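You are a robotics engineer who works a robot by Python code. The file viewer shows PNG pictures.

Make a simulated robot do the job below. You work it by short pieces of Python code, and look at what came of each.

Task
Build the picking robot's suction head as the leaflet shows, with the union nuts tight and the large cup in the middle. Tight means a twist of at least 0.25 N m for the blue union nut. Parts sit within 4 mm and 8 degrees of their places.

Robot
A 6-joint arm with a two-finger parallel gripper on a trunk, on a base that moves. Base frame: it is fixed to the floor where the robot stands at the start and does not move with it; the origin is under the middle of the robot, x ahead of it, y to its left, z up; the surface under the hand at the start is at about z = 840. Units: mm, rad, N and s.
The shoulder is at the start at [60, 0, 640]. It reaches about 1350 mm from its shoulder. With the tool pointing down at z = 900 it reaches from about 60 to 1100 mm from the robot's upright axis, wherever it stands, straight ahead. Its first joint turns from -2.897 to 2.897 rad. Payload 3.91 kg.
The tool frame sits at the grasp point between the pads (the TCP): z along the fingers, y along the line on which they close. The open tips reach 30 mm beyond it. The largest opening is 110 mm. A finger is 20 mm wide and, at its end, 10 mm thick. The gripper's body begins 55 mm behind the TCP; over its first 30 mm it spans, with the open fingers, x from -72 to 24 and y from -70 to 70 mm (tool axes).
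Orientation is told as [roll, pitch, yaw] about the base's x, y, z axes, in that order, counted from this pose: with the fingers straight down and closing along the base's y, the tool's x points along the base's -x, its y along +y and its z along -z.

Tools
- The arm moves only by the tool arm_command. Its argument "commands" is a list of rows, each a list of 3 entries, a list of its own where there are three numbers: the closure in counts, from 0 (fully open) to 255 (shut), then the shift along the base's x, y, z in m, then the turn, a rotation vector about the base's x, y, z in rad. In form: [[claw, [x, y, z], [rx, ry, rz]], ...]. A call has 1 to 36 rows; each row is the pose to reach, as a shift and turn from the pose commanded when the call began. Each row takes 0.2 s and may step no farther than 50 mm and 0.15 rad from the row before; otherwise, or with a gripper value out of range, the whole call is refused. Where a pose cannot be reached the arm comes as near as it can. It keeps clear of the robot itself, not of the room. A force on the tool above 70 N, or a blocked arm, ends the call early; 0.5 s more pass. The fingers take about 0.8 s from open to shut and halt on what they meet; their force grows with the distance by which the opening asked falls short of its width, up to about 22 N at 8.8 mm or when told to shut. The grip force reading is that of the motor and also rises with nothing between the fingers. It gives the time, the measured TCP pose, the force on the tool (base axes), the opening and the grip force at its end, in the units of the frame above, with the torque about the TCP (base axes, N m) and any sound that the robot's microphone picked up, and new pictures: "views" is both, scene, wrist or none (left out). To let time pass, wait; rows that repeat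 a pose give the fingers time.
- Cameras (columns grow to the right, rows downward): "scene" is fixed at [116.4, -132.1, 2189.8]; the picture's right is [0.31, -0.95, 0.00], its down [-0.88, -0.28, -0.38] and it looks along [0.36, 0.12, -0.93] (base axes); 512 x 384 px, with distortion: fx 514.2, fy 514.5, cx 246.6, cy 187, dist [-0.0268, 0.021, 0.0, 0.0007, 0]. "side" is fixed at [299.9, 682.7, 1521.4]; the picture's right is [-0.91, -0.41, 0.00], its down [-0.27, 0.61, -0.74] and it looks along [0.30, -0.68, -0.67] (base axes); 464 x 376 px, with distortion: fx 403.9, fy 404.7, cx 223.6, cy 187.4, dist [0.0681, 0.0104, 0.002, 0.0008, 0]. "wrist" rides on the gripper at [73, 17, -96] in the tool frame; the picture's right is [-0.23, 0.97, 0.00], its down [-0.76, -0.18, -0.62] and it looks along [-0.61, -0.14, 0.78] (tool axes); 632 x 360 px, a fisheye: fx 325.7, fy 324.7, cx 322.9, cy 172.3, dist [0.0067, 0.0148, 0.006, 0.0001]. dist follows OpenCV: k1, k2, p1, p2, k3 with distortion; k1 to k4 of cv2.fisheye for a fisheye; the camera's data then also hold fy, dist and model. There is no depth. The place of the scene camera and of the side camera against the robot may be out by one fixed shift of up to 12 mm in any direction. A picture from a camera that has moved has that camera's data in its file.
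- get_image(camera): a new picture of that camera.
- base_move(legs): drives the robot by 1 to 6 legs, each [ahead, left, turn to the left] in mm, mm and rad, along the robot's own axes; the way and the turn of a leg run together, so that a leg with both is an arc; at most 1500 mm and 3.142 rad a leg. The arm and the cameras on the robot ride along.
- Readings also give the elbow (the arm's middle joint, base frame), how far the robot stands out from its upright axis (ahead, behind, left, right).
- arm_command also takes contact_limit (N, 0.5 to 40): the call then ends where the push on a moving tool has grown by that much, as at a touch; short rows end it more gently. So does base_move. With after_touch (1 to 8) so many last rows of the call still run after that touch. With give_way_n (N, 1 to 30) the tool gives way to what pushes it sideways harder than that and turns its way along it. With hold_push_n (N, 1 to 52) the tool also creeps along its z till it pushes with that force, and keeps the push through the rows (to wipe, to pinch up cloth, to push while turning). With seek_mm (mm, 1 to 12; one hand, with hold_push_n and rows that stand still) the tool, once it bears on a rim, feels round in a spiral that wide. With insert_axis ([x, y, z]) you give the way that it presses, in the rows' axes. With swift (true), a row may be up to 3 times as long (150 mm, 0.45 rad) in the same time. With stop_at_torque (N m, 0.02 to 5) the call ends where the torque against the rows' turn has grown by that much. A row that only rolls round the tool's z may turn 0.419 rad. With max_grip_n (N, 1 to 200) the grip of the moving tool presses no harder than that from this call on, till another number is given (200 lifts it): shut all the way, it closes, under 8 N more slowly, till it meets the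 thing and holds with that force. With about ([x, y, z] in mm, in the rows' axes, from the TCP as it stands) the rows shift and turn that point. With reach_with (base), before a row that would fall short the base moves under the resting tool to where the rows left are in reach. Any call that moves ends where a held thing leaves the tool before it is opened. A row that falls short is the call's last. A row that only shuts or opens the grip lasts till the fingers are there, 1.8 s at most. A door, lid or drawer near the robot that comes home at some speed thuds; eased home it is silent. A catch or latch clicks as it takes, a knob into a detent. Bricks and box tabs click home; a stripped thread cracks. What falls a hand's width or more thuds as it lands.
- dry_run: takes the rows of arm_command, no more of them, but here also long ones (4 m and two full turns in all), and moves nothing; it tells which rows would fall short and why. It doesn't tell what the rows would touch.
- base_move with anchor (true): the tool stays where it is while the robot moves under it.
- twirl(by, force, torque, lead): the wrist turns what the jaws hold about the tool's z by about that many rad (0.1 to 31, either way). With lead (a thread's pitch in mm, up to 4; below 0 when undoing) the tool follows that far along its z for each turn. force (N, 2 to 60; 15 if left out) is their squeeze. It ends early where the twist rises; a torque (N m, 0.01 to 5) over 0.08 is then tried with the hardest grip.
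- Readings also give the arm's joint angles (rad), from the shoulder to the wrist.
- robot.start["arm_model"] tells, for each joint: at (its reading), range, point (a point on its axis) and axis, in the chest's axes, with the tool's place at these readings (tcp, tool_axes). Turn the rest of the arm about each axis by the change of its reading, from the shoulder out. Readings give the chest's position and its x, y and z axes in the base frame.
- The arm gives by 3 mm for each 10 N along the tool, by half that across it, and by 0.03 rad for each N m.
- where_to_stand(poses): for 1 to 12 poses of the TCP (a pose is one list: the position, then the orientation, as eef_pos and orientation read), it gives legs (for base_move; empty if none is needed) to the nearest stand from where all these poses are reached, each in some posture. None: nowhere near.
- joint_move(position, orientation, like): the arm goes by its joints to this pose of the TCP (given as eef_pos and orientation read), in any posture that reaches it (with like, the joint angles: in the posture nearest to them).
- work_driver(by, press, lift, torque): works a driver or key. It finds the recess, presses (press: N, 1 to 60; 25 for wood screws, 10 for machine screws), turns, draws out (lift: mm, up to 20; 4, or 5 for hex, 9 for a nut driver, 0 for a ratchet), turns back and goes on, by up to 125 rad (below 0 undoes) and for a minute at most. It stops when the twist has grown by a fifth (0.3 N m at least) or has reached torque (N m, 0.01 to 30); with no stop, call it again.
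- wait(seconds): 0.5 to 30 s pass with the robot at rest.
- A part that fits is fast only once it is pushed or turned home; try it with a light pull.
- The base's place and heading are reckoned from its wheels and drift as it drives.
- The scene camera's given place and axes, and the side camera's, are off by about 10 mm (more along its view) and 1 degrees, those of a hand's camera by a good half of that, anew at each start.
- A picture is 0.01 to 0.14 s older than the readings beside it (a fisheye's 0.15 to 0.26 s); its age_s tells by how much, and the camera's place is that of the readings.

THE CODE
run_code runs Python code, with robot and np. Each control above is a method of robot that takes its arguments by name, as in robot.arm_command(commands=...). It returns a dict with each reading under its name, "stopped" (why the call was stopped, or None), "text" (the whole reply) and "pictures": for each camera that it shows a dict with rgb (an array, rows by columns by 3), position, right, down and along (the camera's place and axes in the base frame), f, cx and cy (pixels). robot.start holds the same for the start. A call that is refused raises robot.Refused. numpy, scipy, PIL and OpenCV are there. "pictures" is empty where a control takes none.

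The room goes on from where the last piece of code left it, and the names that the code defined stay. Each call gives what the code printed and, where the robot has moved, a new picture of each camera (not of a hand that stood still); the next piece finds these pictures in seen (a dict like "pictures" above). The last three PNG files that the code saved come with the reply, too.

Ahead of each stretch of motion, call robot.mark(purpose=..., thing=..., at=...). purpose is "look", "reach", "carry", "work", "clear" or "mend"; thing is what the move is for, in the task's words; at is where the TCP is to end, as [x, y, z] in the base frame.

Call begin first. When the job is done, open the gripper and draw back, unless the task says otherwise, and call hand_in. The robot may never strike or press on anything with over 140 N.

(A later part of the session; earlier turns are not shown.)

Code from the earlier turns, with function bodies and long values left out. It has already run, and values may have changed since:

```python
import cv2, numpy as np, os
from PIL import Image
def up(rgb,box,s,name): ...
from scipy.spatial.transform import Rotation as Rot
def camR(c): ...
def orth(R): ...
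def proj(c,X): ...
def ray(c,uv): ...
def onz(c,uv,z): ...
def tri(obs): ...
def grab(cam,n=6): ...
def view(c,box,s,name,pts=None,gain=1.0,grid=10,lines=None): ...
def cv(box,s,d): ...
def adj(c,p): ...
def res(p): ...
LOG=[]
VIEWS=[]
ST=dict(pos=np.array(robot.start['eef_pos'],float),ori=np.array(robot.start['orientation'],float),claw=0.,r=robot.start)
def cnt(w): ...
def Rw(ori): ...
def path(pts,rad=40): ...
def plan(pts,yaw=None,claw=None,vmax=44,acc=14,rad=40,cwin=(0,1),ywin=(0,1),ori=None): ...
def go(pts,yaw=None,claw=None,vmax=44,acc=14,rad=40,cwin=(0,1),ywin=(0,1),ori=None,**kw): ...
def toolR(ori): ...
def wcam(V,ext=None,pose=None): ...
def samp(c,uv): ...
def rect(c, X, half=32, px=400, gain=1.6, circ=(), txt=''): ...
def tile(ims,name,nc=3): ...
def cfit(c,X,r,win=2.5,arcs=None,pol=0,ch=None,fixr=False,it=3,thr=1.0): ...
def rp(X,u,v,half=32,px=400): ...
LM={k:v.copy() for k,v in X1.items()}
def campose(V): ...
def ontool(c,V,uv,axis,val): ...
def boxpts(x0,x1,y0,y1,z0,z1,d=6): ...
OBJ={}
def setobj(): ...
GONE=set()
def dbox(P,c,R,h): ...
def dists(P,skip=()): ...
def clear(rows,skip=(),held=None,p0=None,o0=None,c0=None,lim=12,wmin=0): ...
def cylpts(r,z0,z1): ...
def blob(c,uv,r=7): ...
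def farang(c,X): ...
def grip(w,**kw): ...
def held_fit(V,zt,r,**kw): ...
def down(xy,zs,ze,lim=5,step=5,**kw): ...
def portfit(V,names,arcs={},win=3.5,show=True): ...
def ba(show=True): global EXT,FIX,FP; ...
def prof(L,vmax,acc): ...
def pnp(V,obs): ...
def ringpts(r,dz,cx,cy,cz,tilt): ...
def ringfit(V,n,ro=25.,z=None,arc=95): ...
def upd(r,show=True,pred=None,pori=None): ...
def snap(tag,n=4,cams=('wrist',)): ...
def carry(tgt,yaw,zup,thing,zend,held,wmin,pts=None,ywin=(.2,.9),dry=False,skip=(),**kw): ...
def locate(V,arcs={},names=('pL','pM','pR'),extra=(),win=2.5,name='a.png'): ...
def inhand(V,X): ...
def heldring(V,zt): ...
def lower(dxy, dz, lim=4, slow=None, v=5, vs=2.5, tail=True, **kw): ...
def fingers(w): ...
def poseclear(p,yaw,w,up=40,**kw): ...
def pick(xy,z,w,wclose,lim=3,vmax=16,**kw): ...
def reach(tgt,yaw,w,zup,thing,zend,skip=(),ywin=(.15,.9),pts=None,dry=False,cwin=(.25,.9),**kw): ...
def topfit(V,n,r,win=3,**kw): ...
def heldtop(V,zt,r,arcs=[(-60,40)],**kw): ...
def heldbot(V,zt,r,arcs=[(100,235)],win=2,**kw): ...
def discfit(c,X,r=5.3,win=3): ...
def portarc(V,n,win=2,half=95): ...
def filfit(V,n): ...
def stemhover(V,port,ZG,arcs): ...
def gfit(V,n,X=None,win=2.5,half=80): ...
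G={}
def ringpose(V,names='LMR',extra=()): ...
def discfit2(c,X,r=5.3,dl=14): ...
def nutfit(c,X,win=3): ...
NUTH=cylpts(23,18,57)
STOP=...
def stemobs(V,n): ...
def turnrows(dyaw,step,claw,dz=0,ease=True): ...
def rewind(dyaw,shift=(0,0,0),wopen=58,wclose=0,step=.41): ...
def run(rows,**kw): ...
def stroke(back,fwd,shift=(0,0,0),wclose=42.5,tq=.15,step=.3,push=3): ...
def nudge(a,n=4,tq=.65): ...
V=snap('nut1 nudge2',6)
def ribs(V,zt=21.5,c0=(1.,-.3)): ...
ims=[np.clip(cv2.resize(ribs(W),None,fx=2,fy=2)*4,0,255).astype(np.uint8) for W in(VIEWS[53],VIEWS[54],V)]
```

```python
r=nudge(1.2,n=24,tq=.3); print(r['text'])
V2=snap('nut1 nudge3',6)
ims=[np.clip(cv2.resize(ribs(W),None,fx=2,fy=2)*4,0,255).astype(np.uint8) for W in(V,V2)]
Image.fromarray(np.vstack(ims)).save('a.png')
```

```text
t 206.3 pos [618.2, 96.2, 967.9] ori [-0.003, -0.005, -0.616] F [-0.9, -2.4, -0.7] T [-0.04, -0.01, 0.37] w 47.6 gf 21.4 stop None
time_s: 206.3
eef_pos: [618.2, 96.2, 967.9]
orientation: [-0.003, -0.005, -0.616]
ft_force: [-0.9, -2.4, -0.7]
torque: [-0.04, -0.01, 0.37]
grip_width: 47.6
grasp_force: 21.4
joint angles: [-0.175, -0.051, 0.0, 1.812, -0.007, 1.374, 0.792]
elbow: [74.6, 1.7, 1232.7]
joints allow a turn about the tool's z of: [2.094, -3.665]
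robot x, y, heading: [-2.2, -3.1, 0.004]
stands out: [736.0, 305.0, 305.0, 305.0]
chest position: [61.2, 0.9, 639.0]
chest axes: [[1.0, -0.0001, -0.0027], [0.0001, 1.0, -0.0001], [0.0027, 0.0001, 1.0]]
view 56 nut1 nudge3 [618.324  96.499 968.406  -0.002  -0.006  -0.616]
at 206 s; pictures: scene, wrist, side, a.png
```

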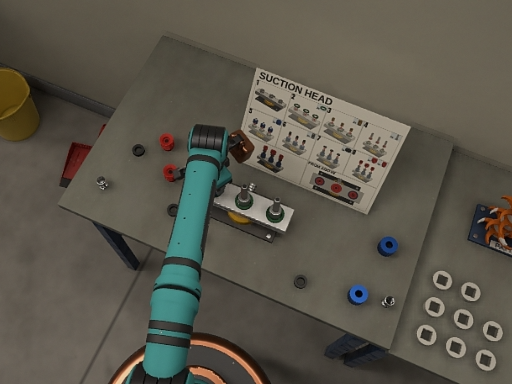

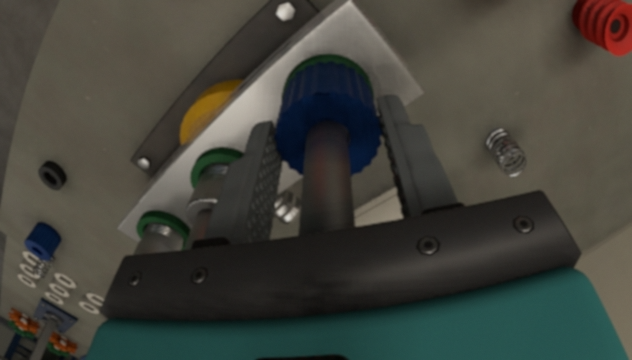

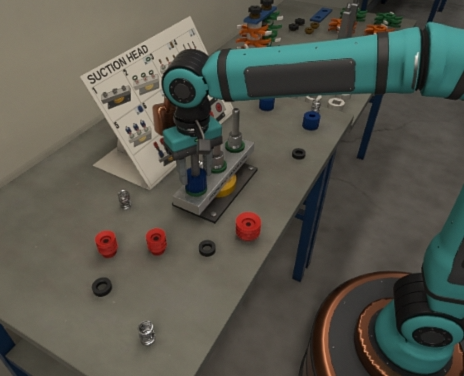

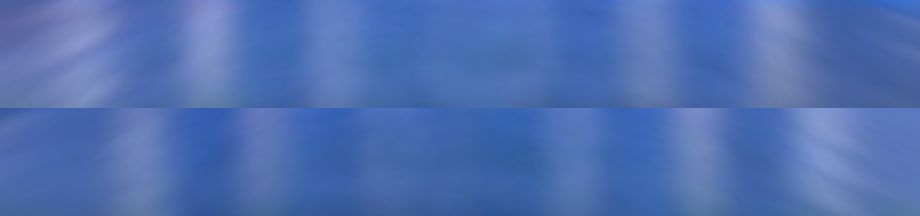

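```python
r=upd(robot.wait(seconds=1.0))
V3=snap('nut1 hold',6,('wrist','side'))
ims=[np.clip(cv2.resize(ribs(W),None,fx=2,fy=2)*4,0,255).astype(np.uint8) for W in(V2,V3)]
Image.fromarray(np.vstack(ims)).save('a.png')
a=view(VIEWS[53]['side'],(170,150,230,210),8,None,gain=1.4); b=view(V3['side'],(170,150,230,210),8,None,gain=1.4); tile([a,b],'b.png',2)
```

```text
t 207.3 pos [618.1, 96.2, 967.9] ori [-0.003, -0.007, -0.621] F [-1.2, -1.5, 0.1] T [-0.01, -0.02, 0.32] w 47.3 gf 21.2 stop None
    {'mean force': [-0.81, -2.41, 0.37]}
view 57 nut1 hold [618.216  96.543 967.719  -0.002  -0.007  -0.621]
at 207 s; pictures: scene, wrist, side, a.png, b.png
```

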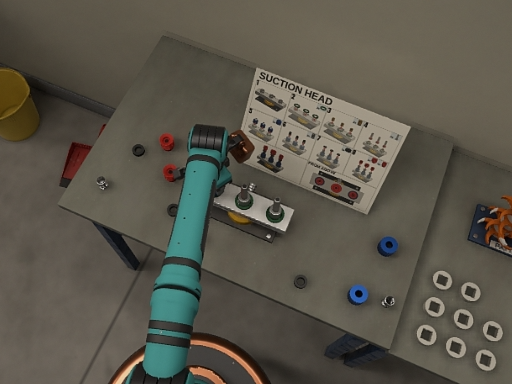

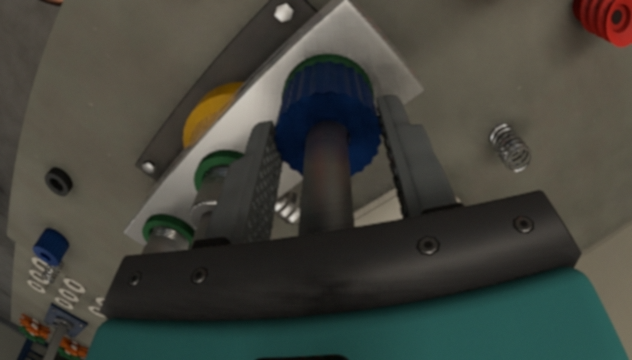

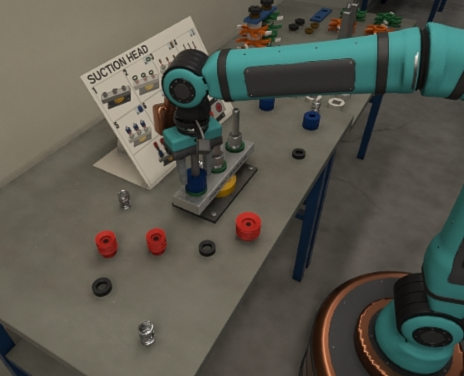

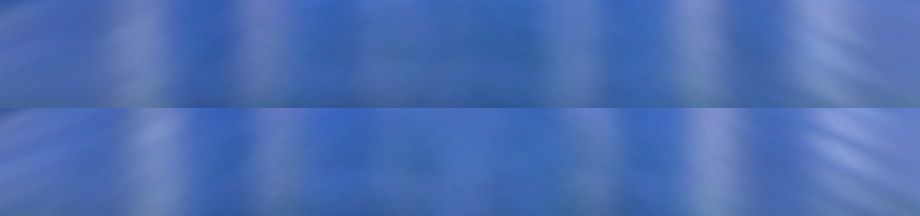

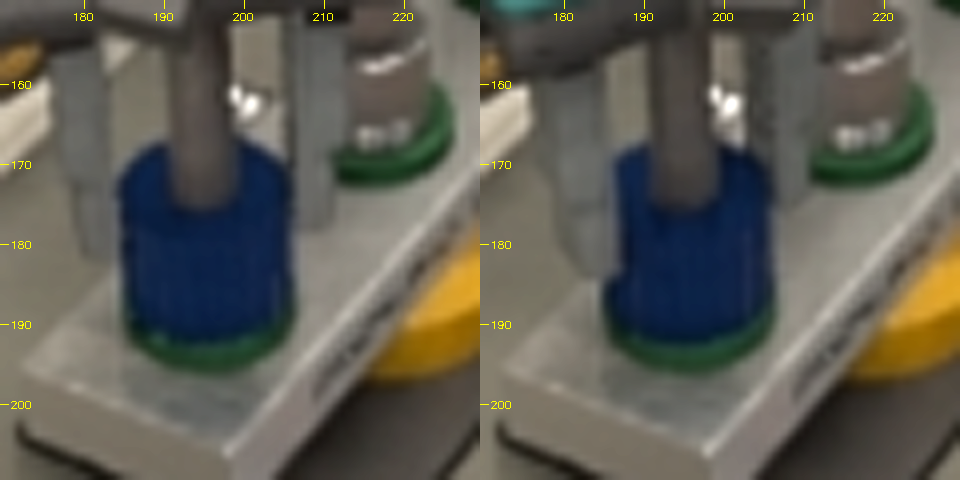

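```python
OBJ['nL']=(*LM['pL'][:2],24,903,948)
robot.mark(purpose='clear',thing='blue union nut, left',at=[618,96,1060]); grip(60)
ST['pos']=np.array([618.2,96.4,967.8]); ST['ori']=np.array([0,0,-.62]); ST['loaded']=False
p=ST['pos']; t=LM['nut2']
reach([*t[:2],921],-.11,62,995,'second blue union nut',894,pts=[[p[0],p[1],1075],[500,-230,1010],[t[0]+3,t[1]+10,945],[t[0],t[1],921]],rad=25,ywin=(.3,.9))
V=snap('hover nut2',6); c=wcam(V); f=nutfit(c,LM['nut2'])
tile([rect(c,LM['nut2'],circ=[(*f['X'][:2],9.5),(*f['X'][:2],23.3)]),rect(c,LM['spr3'])],'a.png',2)
```

```text
t 207.9 pos [618.4, 96.8, 967.9] ori [-0.005, -0.006, -0.628] F [0.4, -0.1, 0.0] T [0.01, -0.02, 0.02] w 59.6 gf 0.1 stop None
    {'mean force': [-0.57, -1.46, 0.28]}
clear(19 rows): [(4.6, ('fing', 'sM'), 6), (5.7, ('fing', 'nL'), 0), (8.5, ('body', 'sL'), 0)]
t 212.8 pos [463.6, -351.5, 921.4] ori [-0.002, -0.008, -0.115] F [1.0, -0.6, 0.5] T [-0.01, 0.05, -0.02] w 61.5 gf 0.0 stop None
view 58 hover nut2 [ 463.799 -350.889  921.315   -0.002   -0.008   -0.115]
nut hole [ 464.74 -350.27  874.97] 9.55 81 90 outer [ 465.37 -350.65  874.97]
at 213 s; pictures: scene, wrist, side, a.png
```

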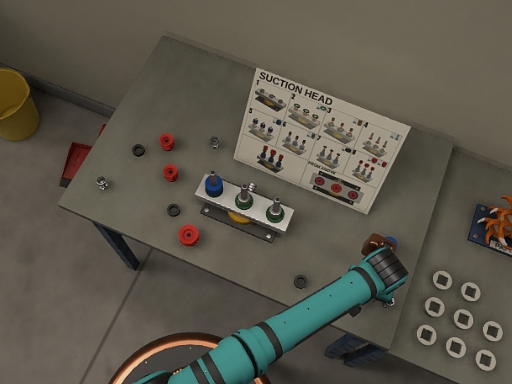

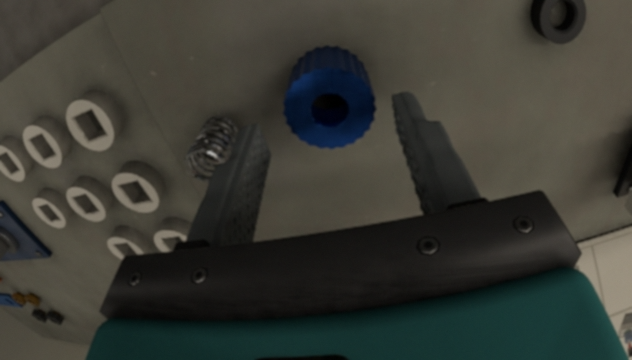

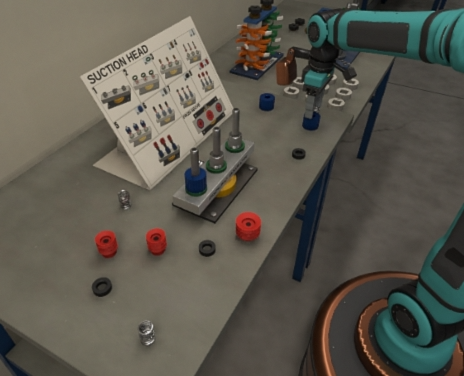

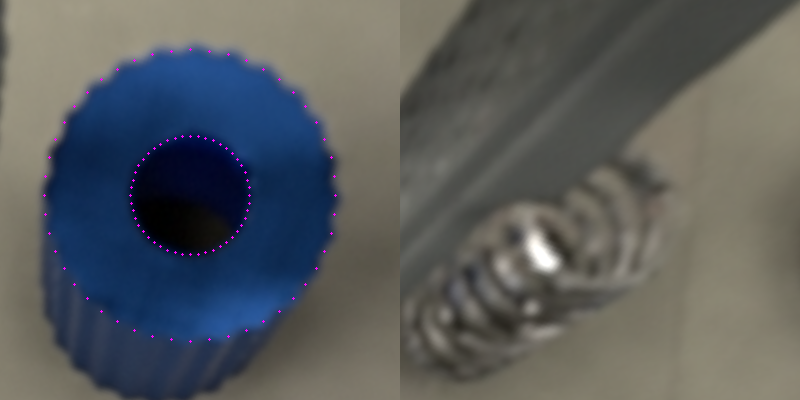

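```python
ST['pos']=V['pose'][:3].copy(); ST['ori']=np.array([-.001,-.006,-.115])
def safe(rows,own=(),held=None,wmin=0,m=9):
    L=clear(rows,held=held,wmin=wmin,lim=20)
    bad=[l for l in L if l[0]<m and l[1][1] not in own and l[1][1]!='table']
    assert not bad,bad
ok=pick(f['X'][:2]+[.3,-.1],893.7,56,0,lim=None); ZG=ST['act'][2]
V=snap('grip nut2',4); ct=wcam(V,pose=np.zeros(6)); g=nutfit(ct,[0,0,875-ZG])
GONE.add('nut2'); setobj()
off=Rot.from_euler('z',.7).apply([g['X'][0],g['X'][1],0])
p=ST['pos']; tg=[STOP['M'][0]-off[0],STOP['M'][1]-off[1],1078]
pts=[[p[0],p[1],955],[520,-130,1085],[tg[0]-22,tg[1]-18,1100],tg]
rows=carry(tg,.6,0,'',0,NUTH,47,pts=pts,dry=True,vmax=40,acc=11,rad=40,ywin=(.2,.9)); safe(rows,held=NUTH,wmin=47)
if ok and 46<ST['r']['grip_width']<49:
    robot.mark(purpose='carry',thing='blue union nut to middle stem',at=[608,7,975]); r=run(rows)
    V=snap('nut2 over sM',6); c=wcam(V)
    view(c,(100,0,520,220),3,'a.png',gain=1.5,grid=20,pts=proj(c,[STOP['M'],STOP['R'],STOP['L'],LM['cupB'],LM['cupA'],G['M']]))
```

```text
t 214.3 pos [465.2, -350.7, 893.4] ori [0.002, -0.003, -0.117] F [0.0, 0.2, -0.3] T [0.02, 0.03, -0.02] w 56.8 gf 0.1 stop None
t 215.3 pos [465.6, -350.9, 893.3] ori [0.003, -0.002, -0.117] F [-0.2, -0.1, 0.6] T [0.02, -0.02, -0.01] w 47.1 gf 21.7 stop None
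    {'mean force': [-0.17, 0.08, 0.56]}
view 59 grip nut2 [ 465.809 -350.3    893.43     0.004   -0.002   -0.117]
nut hole [ -0.95  -0.18 -18.49] 9.43 69 90 outer [ -0.16  -0.74 -18.49]
clear(18 rows): [(1.6, ('held', 'table'), 0)]
clear(18 rows): [(1.6, ('held', 'table'), 0), (14.5, ('held', 'sM'), 17)]
t 219.9 pos [608.4, 7.3, 1078.1] ori [-0.002, 0.001, 0.594] F [0.3, -1.1, -0.9] T [0.02, -0.02, 0.03] w 47.1 gf 21.7 stop None
view 60 nut2 over sM [ 608.948    8.285 1078.018   -0.001    0.001    0.595]
at 220 s; pictures: scene, wrist, side, a.png
```

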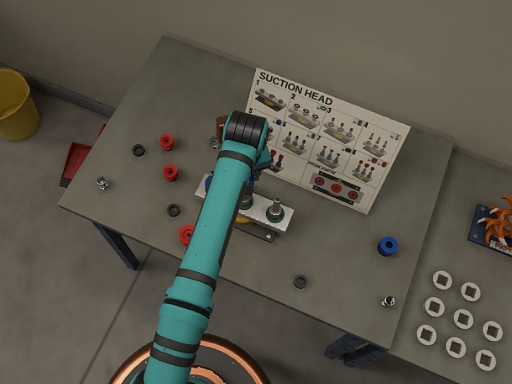

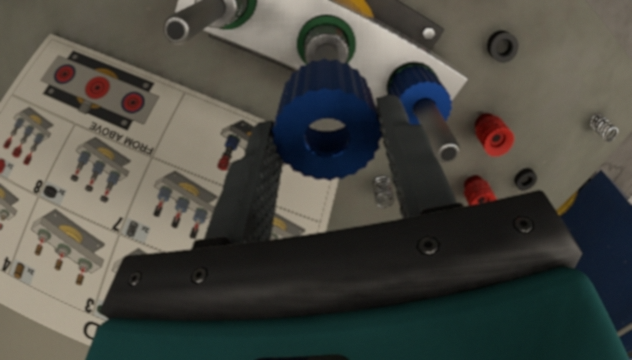

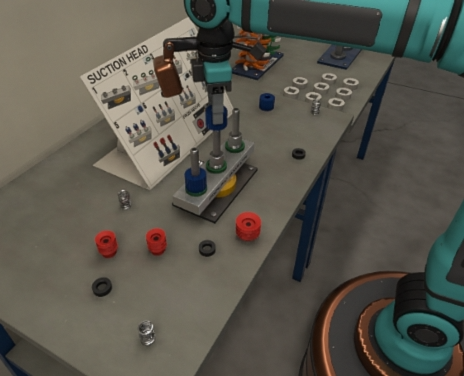

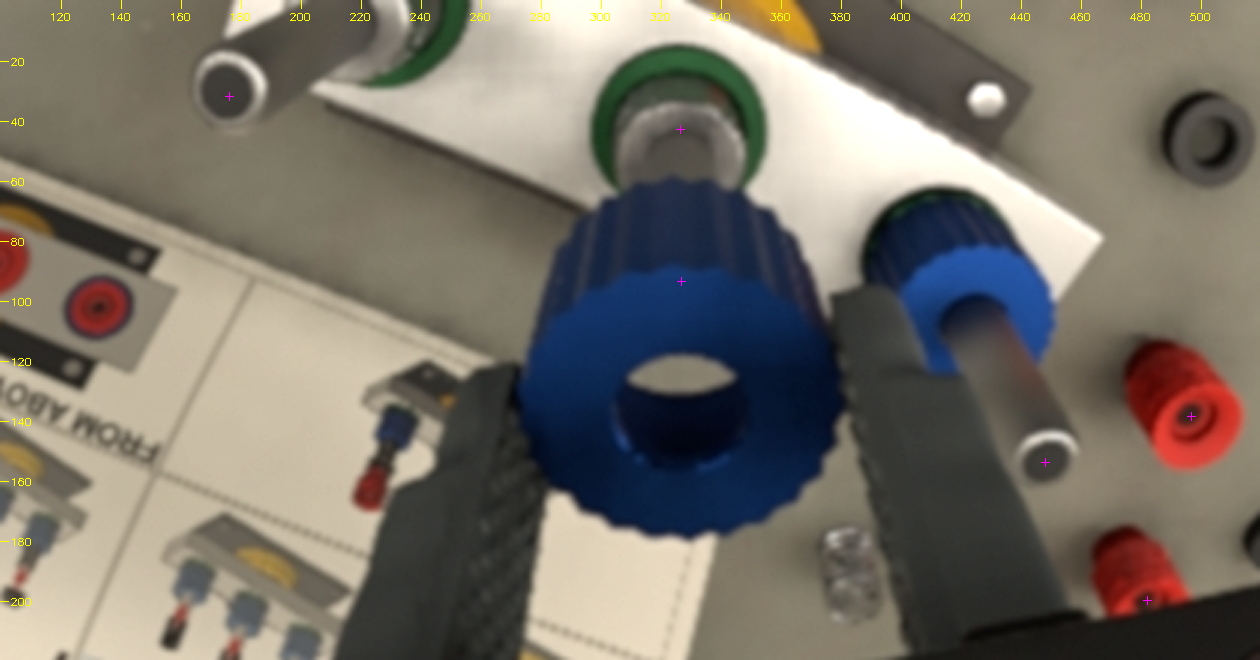

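```python
V=VIEWS[60]
STOP['L']=np.r_[LM['pL'][:2],1013.7]
ringpose(V,'M',extra=[stemobs(V,'R'),(STOP['L'],np.array([448.4,153.7]),.9),(LM['cupB'],np.array([496.3,137.3]),.9),(LM['scrNL'],np.array([428.5,32.5]),.8)])
c=wcam(V); g=nutfit(c,[*(V['pose'][:2]+off[:2]),V['pose'][2]+875-ZG]); print('nut - stem',g['X']-STOP['M'],'in hand',inhand(V,g['X']))
tile([rect(c,g['X'],circ=[(*g['X'][:2],9.5),(*g['X'][:2],23.3)],gain=2.5,px=500),rect(c,[*STOP['M'][:2],942],circ=[(*STOP['M'][:2],16.2)],px=500),rect(c,STOP['L'],circ=[(*STOP['L'][:2],5.3)],px=500)],'a.png')
```

```text
stem R [-0.84 -0.67  0.  ] 5.28 90 [-0.5 -0.8  0. ] 4.9 60
pose [ 609.377    8.885 1077.847   -0.001    0.001    0.595] d [ 0.429  0.6   -0.171  0.001  0.    -0.   ] res [ 0.  -1.2  0.2  0.6 -0.3  0.1  0.1  0.8 -0.   0.3]
nut hole [ 607.64    8.22 1059.36] 10.14 55 90 outer [ 609.2     8.42 1059.36]
nut - stem [-0.81909661  0.76612339 45.65572546] in hand [ -1.78774694   0.43335934 -18.49380046]
at 220 s; pictures: a.png
```

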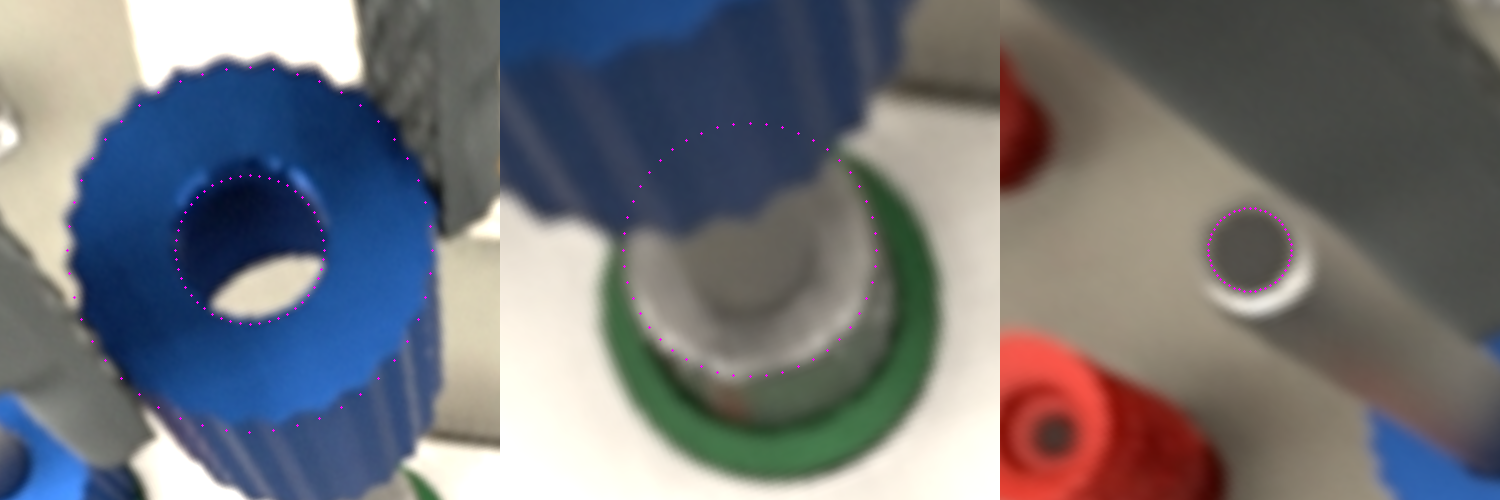

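```python
ST['pos']=V['pose'][:3].copy(); z0=ST['pos'][2]
d=Rot.from_euler('z',-.595).apply([-.2,-1.1,0])
r=lower(d[:2],z0-971,lim=3.5,slow=(39,47),vs=3)
print('went',z0-ST['act'][2],'nut top',ST['act'][2]-18.5)
V=snap('nut2 down',6,('wrist','side')); c=wcam(V)
view(V['side'],(150,90,270,210),6,'b.png',gain=1.2)
```

```text
t 225.1 pos [608.8, 6.1, 982.2] ori [-0.002, 0.001, 0.594] F [-0.9, -1.0, -1.4] T [0.0, -0.02, 0.01] w 47.1 gf 22.8 stop stopped in row 23: the force on the tool changed by as much as was asked; the commanded pose now lies on the row's line, as far along as the tool got
went 95.64747546244962 nut top 963.7
view 61 nut2 down [608.58    6.883 982.632  -0.001   0.001   0.594]
at 225 s; pictures: scene, wrist, side, b.png
```

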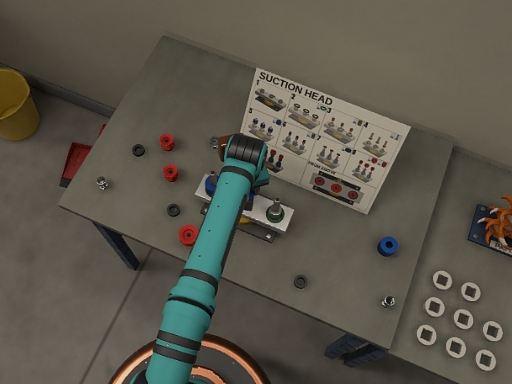

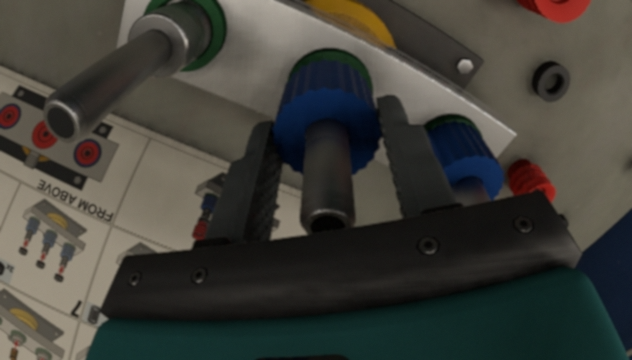

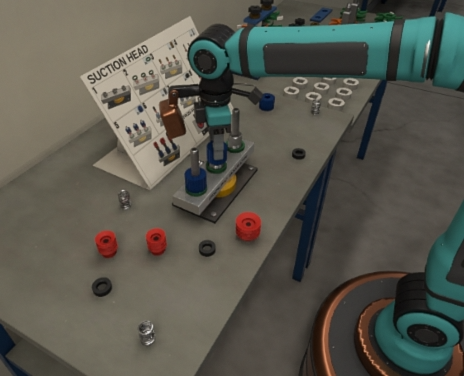

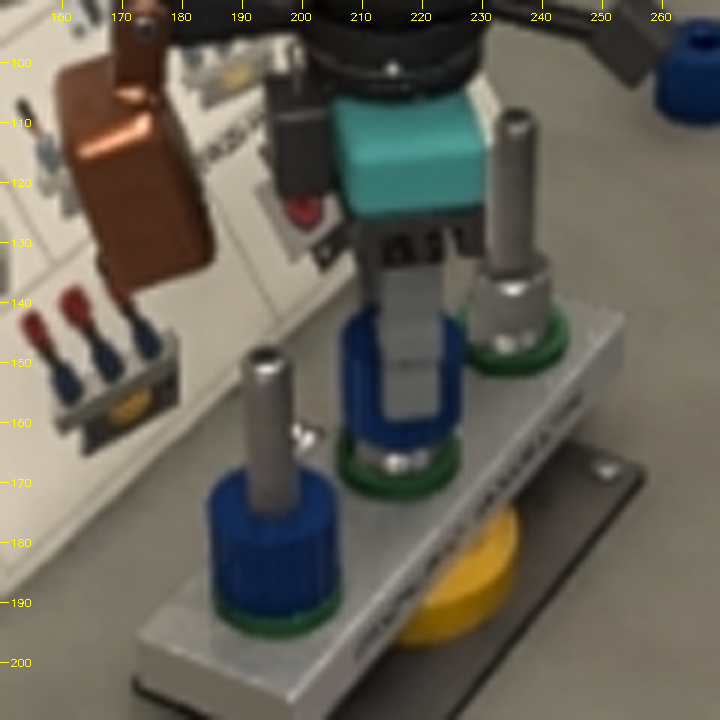

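```python
V=VIEWS[61]
ringpose(V,'R',extra=[stemobs(V,'R'),(LM['scrNL'],np.array([464.3,65.5]),.7),(LM['mNL'],np.array([516.5,133.]),1.5)])
def nutouter(c,X,bot=True):
    a=farang(c,X)
    o=cfit(c,X,23.,arcs=[(a+115,a+245)],win=1.5,fixr=True,pol=-1,ch=[-.5,.9,.6],thr=.3)
    o2=cfit(c,X,23.,arcs=[(a-75,a-25),(a+25,a+75)],win=1.5,fixr=True,pol=1,ch=[1,0,-1],thr=.3)
    return o,o2
ims=[]
for i,n,zt in((48,'L',18.3),(49,'L',18.3),(61,'M',18.5)):
    W=VIEWS[i]
    if i==48: ringpose(W,'M',extra=[(LM['scrNL'],np.array([363,8.]),.8),(LM['cupB'],np.array([481.5,157.]),.9),(LM['mNL'],np.array([421,74.5]),1.5)])
    c=wcam(W); X=np.r_[LM['p'+n][:2],W['pose'][2]-zt]
    o,o2=nutouter(c,X); gf=gfit(W,n,G[n],half=45)
    print(i,'near',(o['X']-X).round(2),'far',(o2['X']-X).round(2),'ring',(gf['X']-G[n]).round(2))
    ims.append(rect(c,X,circ=[(*X[:2],23.),(*X[:2],9.5)],gain=2.3,px=500))
tile(ims,'a.png')
```

```text
stem R [ 0.76 -2.3   0.  ] 6.02 67 [ 1.24 -2.52  0.  ] 5.56 60
ring R not used
pose [609.218   7.477 980.619  -0.002   0.001   0.594] d [ 0.638  0.595 -2.013 -0.    -0.    -0.   ] res [ 0.3 -0.1 -0.3 -0.2 -0.9  0.2]
pose [617.117  95.195 974.82    0.006  -0.008   0.551] d [ 0.327 -1.244  0.088 -0.    -0.     0.001] res [ 0.2  0.2 -0.7 -0.5  0.5  0.4 -0.  -0.3]
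48 near [0.18 0.01 0.  ] far [0.86 0.24 0.  ] ring [0.22 0.08 0.  ]
49 near [ 0.14 -0.38  0.  ] far [ 0.03 -1.68  0.  ] ring [-0.76 -0.4   0.  ]
61 near [-0.85 -0.21  0.  ] far [0.44 0.02 0.  ] ring [0.17 0.79 0.  ]
at 225 s; pictures: a.png
```

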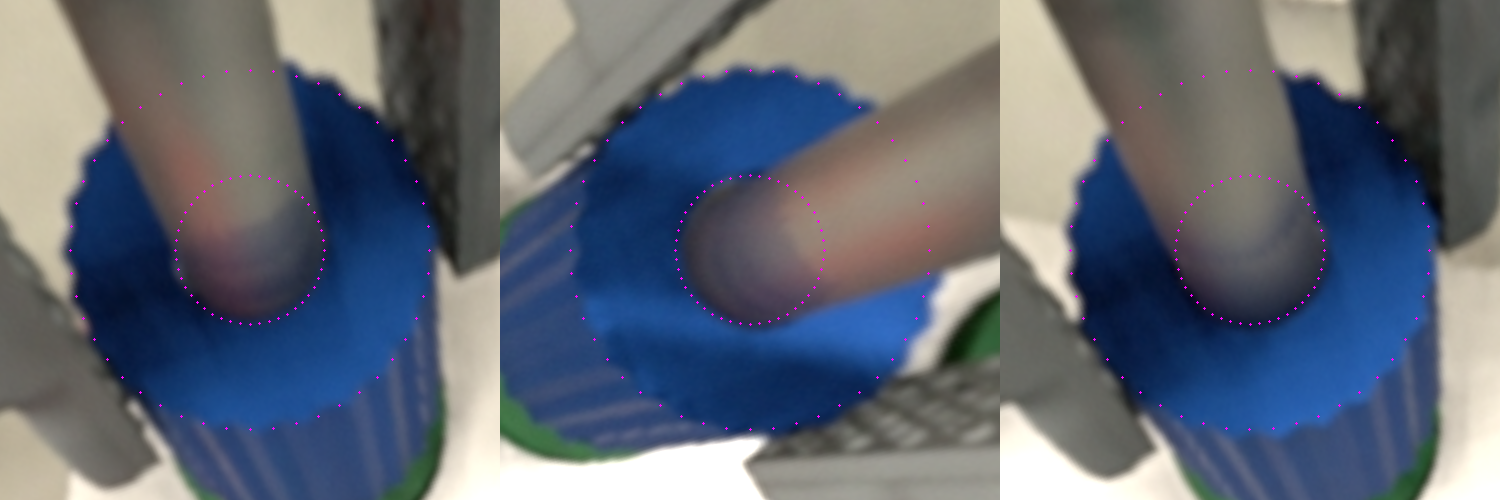

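```python
k=int(ST['claw'])
rows=[[k,[x/1e3,y/1e3,z/1e3],[0,0,0]] for x,y,z in[(.8,.5,0),(.8,.5,-1.5),(.8,.5,-4),(.8,.5,-7),(.8,.5,-9),(.8,.5,-11)]]
r=run(rows,contact_limit=7)
```

```text
t 227.1 pos [610.1, 7.3, 975.0] ori [0.002, 0.004, 0.594] F [0.3, 1.2, 1.5] T [0.11, 0.06, 0.0] w 47.1 gf 22.5 stop stopped in row 6: the force on the tool changed by as much as was asked; the commanded pose now lies on the row's line, as far along as the tool got
at 227 s; pictures: scene, wrist, side
```

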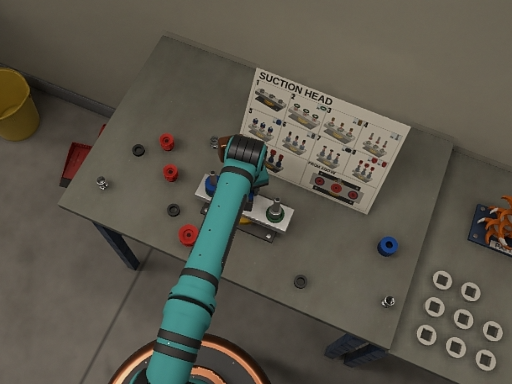

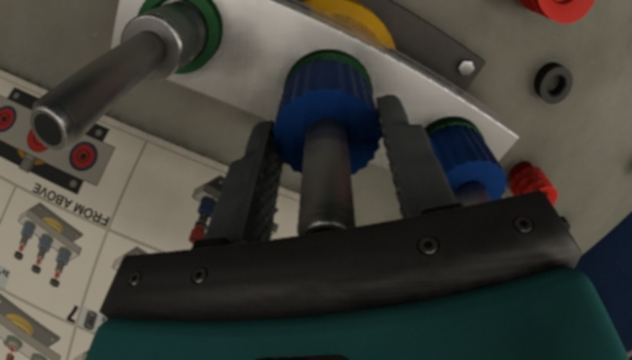

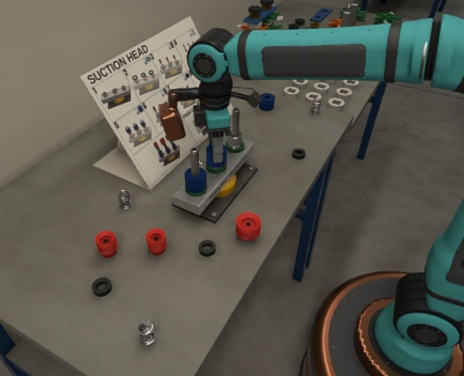

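```python
robot.mark(purpose='work',thing='blue union nut, middle',at=[609,7,969])
rows=turnrows(-1.54,.149,255); safe(rows,own=('sM','sMf','pM','fM'),wmin=47)
r=run(rows,about=[-.7,-.4,0],hold_push_n=5,stop_at_torque=.25)
TURN=1.54
def stroke(y0,y1,shift=(0,0,0),tq=.2,step=.3,push=3,own=(),check=True):
    global TURN
    y=ST['r']['orientation'][2]; y=ST['yaw'] if 'yaw' in ST else y
    rows=rewind(y0-y,shift=shift,wclose=0)
    if check: safe(rows[:-1],own=own,wmin=47)
    a=run(rows); ST['yaw']=y0
    if a['stopped']: return a
    kw=dict(hold_push_n=push) if push else {}
    b=run(turnrows(y1-y0,step,255),stop_at_torque=tq,**kw)
    ya=b['orientation'][2]; ya=ya+2*np.pi*np.round(((y1 if not b['stopped'] else (y0+y1)/2)-ya)/(2*np.pi))
    ST['yaw']=ya if b['stopped'] else y1; TURN+=y0-ST['yaw']; print('   turned',round(TURN,2)); return b
ST['yaw']=.594-1.54
if not r['stopped']:
    sh=np.array([608.8,6.9,0])-np.r_[np.mean([l['eef_pos'] for l in LOG[-1:]],0)[:2],0]; print(sh)
    r=stroke(.75,-.95,shift=(*(sh[:2]*.7),.5),own=('sM','sMf','pM','fM'))
V=snap('nut2 turn',4,('wrist','side')); view(V['side'],(170,120,250,210),7,'b.png',gain=1.3)
```

```text
clear(12 rows): [(5.9, ('fing', 'sMf'), 11), (12.9, ('fing', 'fM'), 10), (13.0, ('body', 'sM'), 0), (13.4, ('fing', 'sM'), 11), (14.5, ('body', 'sL'), 2), (15.0, ('body', 'sR'), 7), (15.6, ('fing', 'pM'), 11), (16.6, ('box', 'sR'), 11)]
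t 229.9 pos [609.1, 6.0, 974.8] ori [0.002, -0.003, -0.94] F [0.3, -1.8, 3.4] T [0.01, -0.05, 0.04] w 47.1 gf 21.7 stop None
[-0.3  0.9  0. ]
clear(7 rows): [(6.5, ('fing', 'sMf'), 0), (12.8, ('body', 'sM'), 0), (13.0, ('fing', 'fM'), 0), (13.9, ('box', 'sL'), 6), (14.0, ('fing', 'sM'), 0), (14.9, ('body', 'sR'), 2), (15.1, ('body', 'sL'), 2), (15.1, ('box', 'sR'), 0), (15.7, ('fing', 'pM'), 0)]
t 233.3 pos [607.8, 7.6, 974.1] ori [0.001, -0.002, 0.752] F [-0.6, 1.5, 0.4] T [0.02, -0.05, -0.01] w 47.2 gf 22.6 stop None
t 235.3 pos [609.2, 6.7, 972.4] ori [0.0, -0.001, -0.946] F [-3.0, -2.1, 3.1] T [-0.01, -0.01, 0.07] w 47.2 gf 21.9 stop None
   turned 3.24
view 62 nut2 turn [609.299   6.68  972.169  -0.     -0.001  -0.946]
at 235 s; pictures: scene, wrist, side, b.png
```

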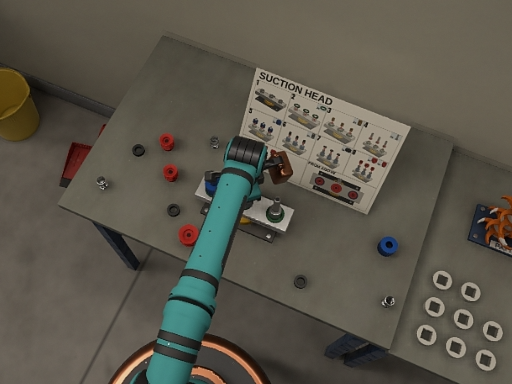

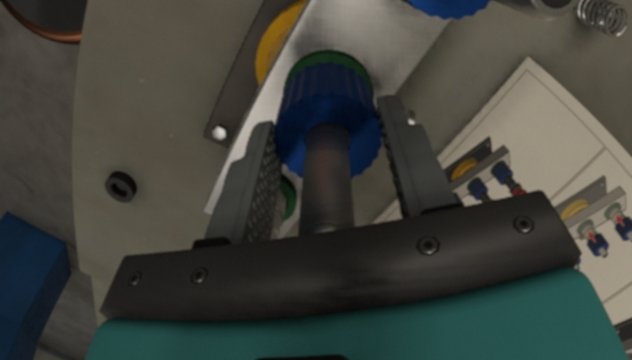

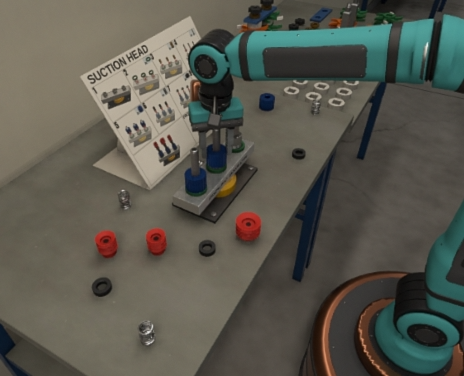

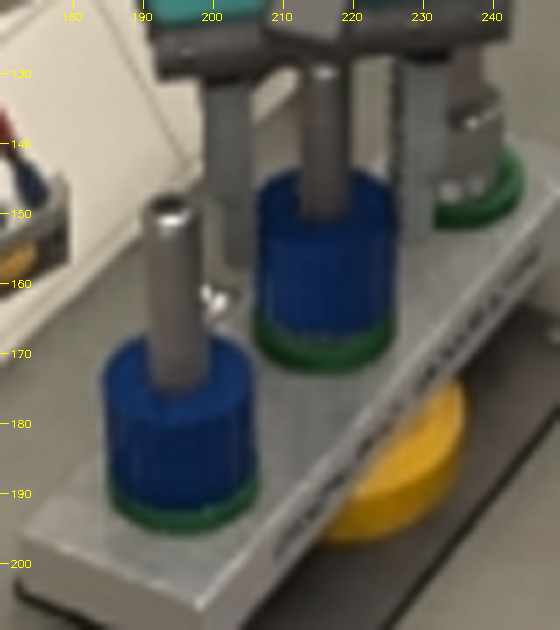

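```python
def runup(y0,y1,own,nmax,zmin=969.,push=3):
    for i in range(nmax):
        z=np.mean([l['eef_pos'][2] for l in LOG[-2:]])
        r=stroke(y0,y1,shift=(0,0,float(np.clip(zmin+1.2-z,0,2))),own=own,check=False,push=push,step=.33 if TURN+(y0-y1)<24 else .22)
        if r['stopped'] or np.linalg.norm(r['ft_force'])>9: break
    return r
r=runup(.75,-.95,('sM',),7)
V=snap('nut2 turn',4,('wrist','side')); view(V['side'],(170,120,250,210),7,'b.png',gain=1.3)
```

```text
t 238.7 pos [607.6, 7.9, 972.2] ori [0.003, 0.0, 0.754] F [-4.1, -0.3, -0.5] T [0.0, -0.03, -0.02] w 47.3 gf 22.0 stop None
t 240.7 pos [608.8, 5.9, 971.9] ori [-0.001, 0.0, -0.946] F [-4.8, -0.3, 2.5] T [0.15, -0.03, 0.05] w 47.3 gf 22.0 stop None
   turned 4.94
t 243.8 pos [607.7, 6.2, 971.1] ori [0.001, 0.0, 0.752] F [-5.3, 1.5, 0.6] T [-0.02, -0.07, -0.06] w 47.6 gf 21.3 stop None
t 245.7 pos [609.0, 7.0, 970.3] ori [-0.001, 0.003, -0.942] F [-4.3, 0.6, 3.0] T [0.0, -0.02, 0.07] w 47.6 gf 21.1 stop None
   turned 6.64
t 249.3 pos [607.2, 7.0, 969.6] ori [0.002, 0.001, 0.753] F [-3.3, 0.5, 0.8] T [-0.03, 0.2, -0.02] w 47.4 gf 22.1 stop None
t 251.3 pos [608.7, 6.3, 968.0] ori [-0.003, 0.002, -0.942] F [-5.4, 0.0, 2.8] T [0.02, -0.02, 0.04] w 47.4 gf 21.9 stop None
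   turned 8.34
t 255.1 pos [608.7, 6.8, 968.0] ori [0.003, 0.002, 0.752] F [-5.4, 1.2, 0.1] T [-0.05, 0.02, -0.07] w 47.4 gf 22.1 stop None
t 257.1 pos [608.6, 6.4, 967.5] ori [-0.001, -0.001, -0.944] F [-6.2, -0.1, 2.0] T [0.0, -0.06, 0.03] w 47.4 gf 22.0 stop None
   turned 10.04
t 260.9 pos [608.4, 7.5, 968.3] ori [-0.002, 0.001, 0.755] F [-4.8, 0.6, 0.6] T [0.0, -0.05, 0.04] w 47.4 gf 22.1 stop None
t 262.9 pos [608.5, 7.3, 967.8] ori [-0.002, 0.0, -0.94] F [-4.8, 0.6, 2.7] T [-0.03, -0.06, 0.06] w 47.4 gf 22.6 stop None
   turned 11.74
t 266.6 pos [608.6, 7.8, 968.6] ori [0.0, 0.0, 0.753] F [-4.9, 0.7, 1.0] T [-0.01, 0.13, -0.03] w 47.5 gf 22.4 stop None
t 268.4 pos [608.7, 7.0, 968.0] ori [-0.002, 0.001, -0.946] F [-5.5, 0.0, 3.5] T [0.01, -0.01, 0.04] w 47.5 gf 21.7 stop None
   turned 13.44
t 272.0 pos [609.1, 8.0, 969.2] ori [-0.001, 0.001, 0.755] F [-4.1, 0.8, 0.0] T [0.0, -0.02, -0.04] w 47.0 gf 21.9 stop None
t 274.0 pos [608.9, 6.5, 969.2] ori [-0.002, 0.004, -0.948] F [-5.3, -0.1, 2.3] T [0.01, 0.01, 0.02] w 47.0 gf 21.8 stop None
   turned 15.14
view 63 nut2 turn [608.96    6.677 969.217  -0.002   0.002  -0.946]
at 274 s; pictures: scene, wrist, side, b.png
```

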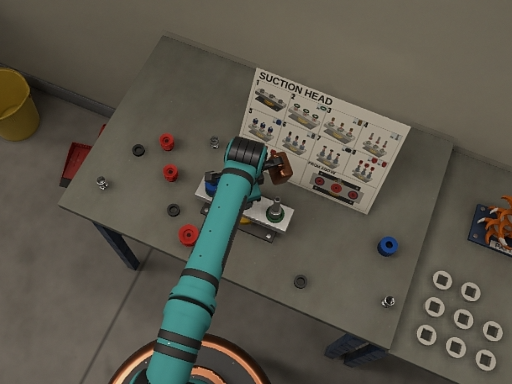

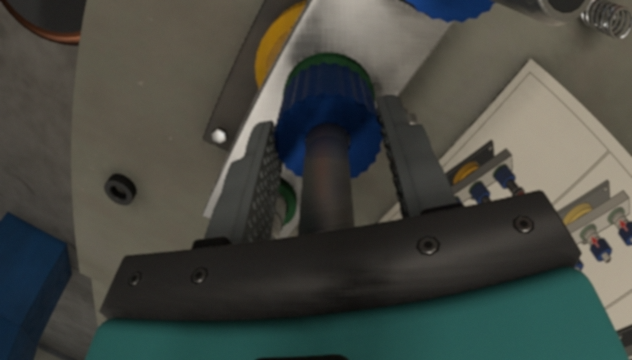

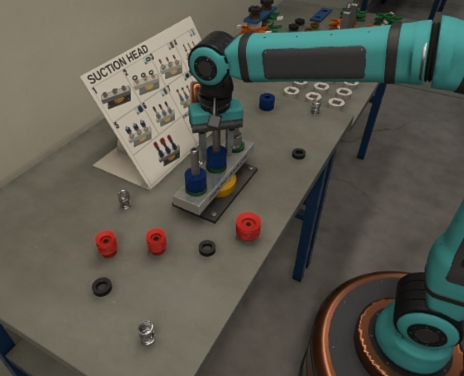

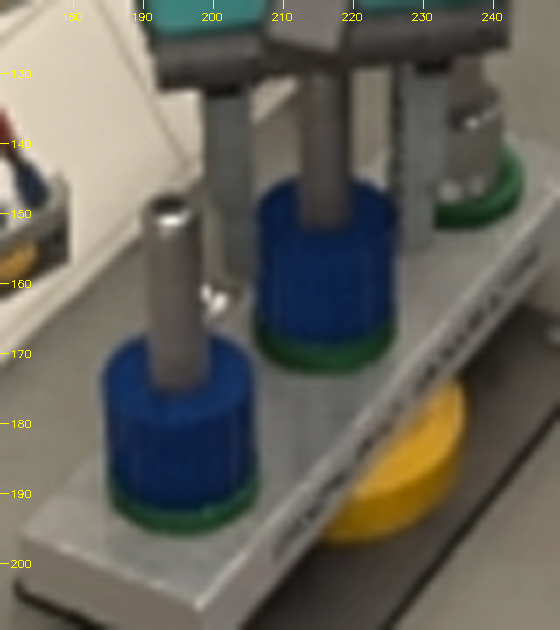

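```python
r=stroke(.75,-.95,shift=(-1.2,0,.8),check=False,step=.33)
if not r['stopped']: r=runup(.75,-.95,('sM',),7)
V=snap('nut2 turn',4,('wrist','side')); view(V['side'],(170,120,250,210),7,'b.png',gain=1.3)
```

```text
t 277.4 pos [608.5, 6.7, 969.2] ori [-0.002, 0.003, 0.754] F [0.8, 0.9, 0.6] T [0.02, 0.01, -0.01] w 47.6 gf 21.7 stop None
t 279.4 pos [608.4, 7.5, 968.5] ori [-0.001, -0.003, -0.95] F [0.9, 1.4, 2.5] T [-0.02, -0.02, 0.03] w 47.6 gf 22.0 stop None
   turned 16.84
t 282.7 pos [608.5, 7.3, 968.4] ori [0.004, -0.001, 0.753] F [-0.4, 0.7, -0.2] T [0.03, -0.05, 0.0] w 47.1 gf 22.2 stop None
t 284.6 pos [609.3, 7.1, 967.8] ori [0.004, -0.001, -0.947] F [1.1, 1.5, 2.0] T [0.1, -0.03, 0.01] w 47.1 gf 22.3 stop None
   turned 18.54
t 287.6 pos [609.3, 7.1, 968.1] ori [-0.001, 0.001, 0.755] F [1.5, -2.7, 1.3] T [0.19, 0.16, -0.02] w 47.7 gf 22.4 stop None
t 289.6 pos [609.3, 7.3, 967.5] ori [-0.001, -0.002, -0.947] F [-0.2, 0.2, 3.0] T [0.19, -0.2, 0.05] w 47.7 gf 21.3 stop None
   turned 20.24
t 293.1 pos [608.5, 7.6, 968.1] ori [0.002, -0.003, 0.756] F [-1.4, 1.1, 1.0] T [0.22, 0.03, 0.07] w 47.0 gf 22.3 stop None
t 295.0 pos [609.1, 7.1, 967.2] ori [0.002, -0.002, -0.951] F [2.8, -2.1, 2.7] T [0.02, -0.03, 0.02] w 47.0 gf 22.2 stop None
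   turned 21.94
t 298.4 pos [608.1, 7.1, 968.1] ori [0.002, -0.004, 0.752] F [1.9, -2.0, 0.5] T [0.13, 0.05, -0.02] w 47.1 gf 22.0 stop None
t 300.4 pos [608.1, 7.2, 967.6] ori [0.002, -0.002, -0.947] F [1.0, -3.2, 3.1] T [-0.19, 0.23, 0.02] w 47.1 gf 22.1 stop None
   turned 23.64
t 303.8 pos [608.6, 7.5, 968.6] ori [0.0, 0.002, 0.754] F [-0.3, 1.5, 0.1] T [-0.13, -0.25, -0.02] w 47.4 gf 21.5 stop None
t 306.3 pos [608.5, 6.8, 968.0] ori [0.0, 0.002, -0.851] F [0.7, 0.5, 1.4] T [0.15, -0.06, -0.33] w 47.4 gf 21.5 stop stopped in row 9: the torque grew by the amount asked; the commanded pose is now the measured one
   turned 25.24
view 64 nut2 turn [608.811   6.913 968.233   0.001   0.002  -0.851]
at 306 s; pictures: scene, wrist, side, b.png
```

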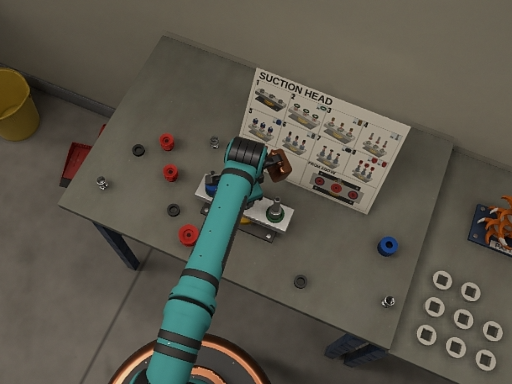

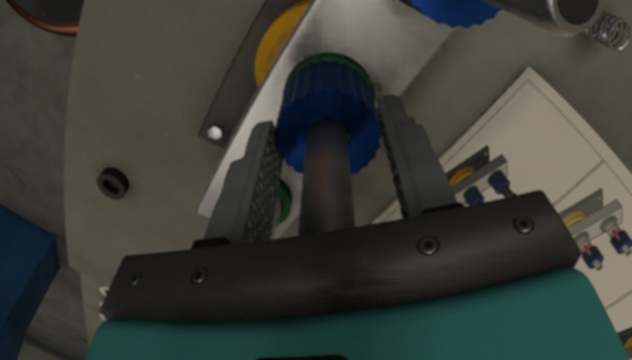

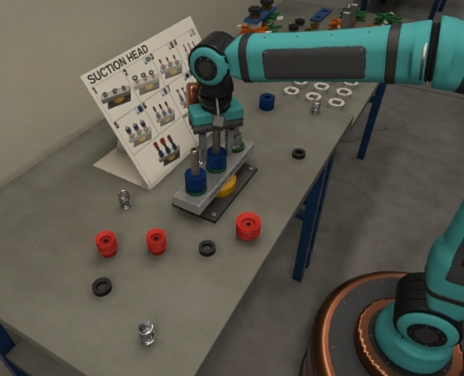

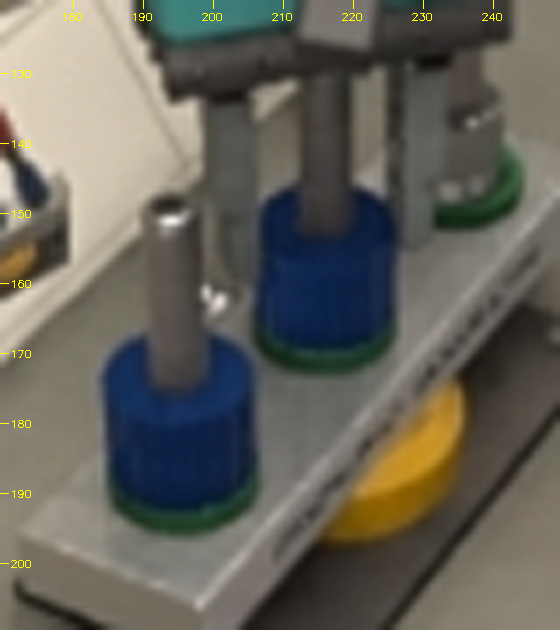

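```python
a=run(rewind(.4-ST['yaw'],wclose=0)); ST['yaw']=.4
Va=snap('nut2 before tight',4)
r=nudge(.5,n=10,tq=.7); ST['yaw']=-.1
r=upd(robot.wait(seconds=.5))
Vb=snap('nut2 after tight',4)
ims=[np.clip(cv2.resize(ribs(W),None,fx=2,fy=2)*4,0,255).astype(np.uint8) for W in(Va,Vb)]
Image.fromarray(np.vstack(ims)).save('a.png')
```

```text
t 308.9 pos [608.3, 7.2, 968.0] ori [-0.002, 0.003, 0.407] F [-1.5, 1.0, 0.6] T [0.13, 0.03, 0.12] w 47.4 gf 22.0 stop None
view 65 nut2 before tight [608.439   7.667 968.434  -0.001   0.003   0.408]
t 312.5 pos [608.1, 7.1, 967.8] ori [0.003, 0.006, -0.084] F [-0.5, 1.5, 0.8] T [-0.28, 0.0, 0.02] w 47.4 gf 21.7 stop None
t 313.0 pos [608.1, 7.1, 967.8] ori [0.001, 0.004, -0.085] F [-0.3, 0.9, 0.5] T [0.02, 0.0, -0.2] w 47.4 gf 22.3 stop None
    {'mean force': [-0.28, 1.4, 0.21]}
view 66 nut2 after tight [608.108   7.113 967.744   0.002   0.006  -0.085]
at 313 s; pictures: scene, wrist, side, a.png
```

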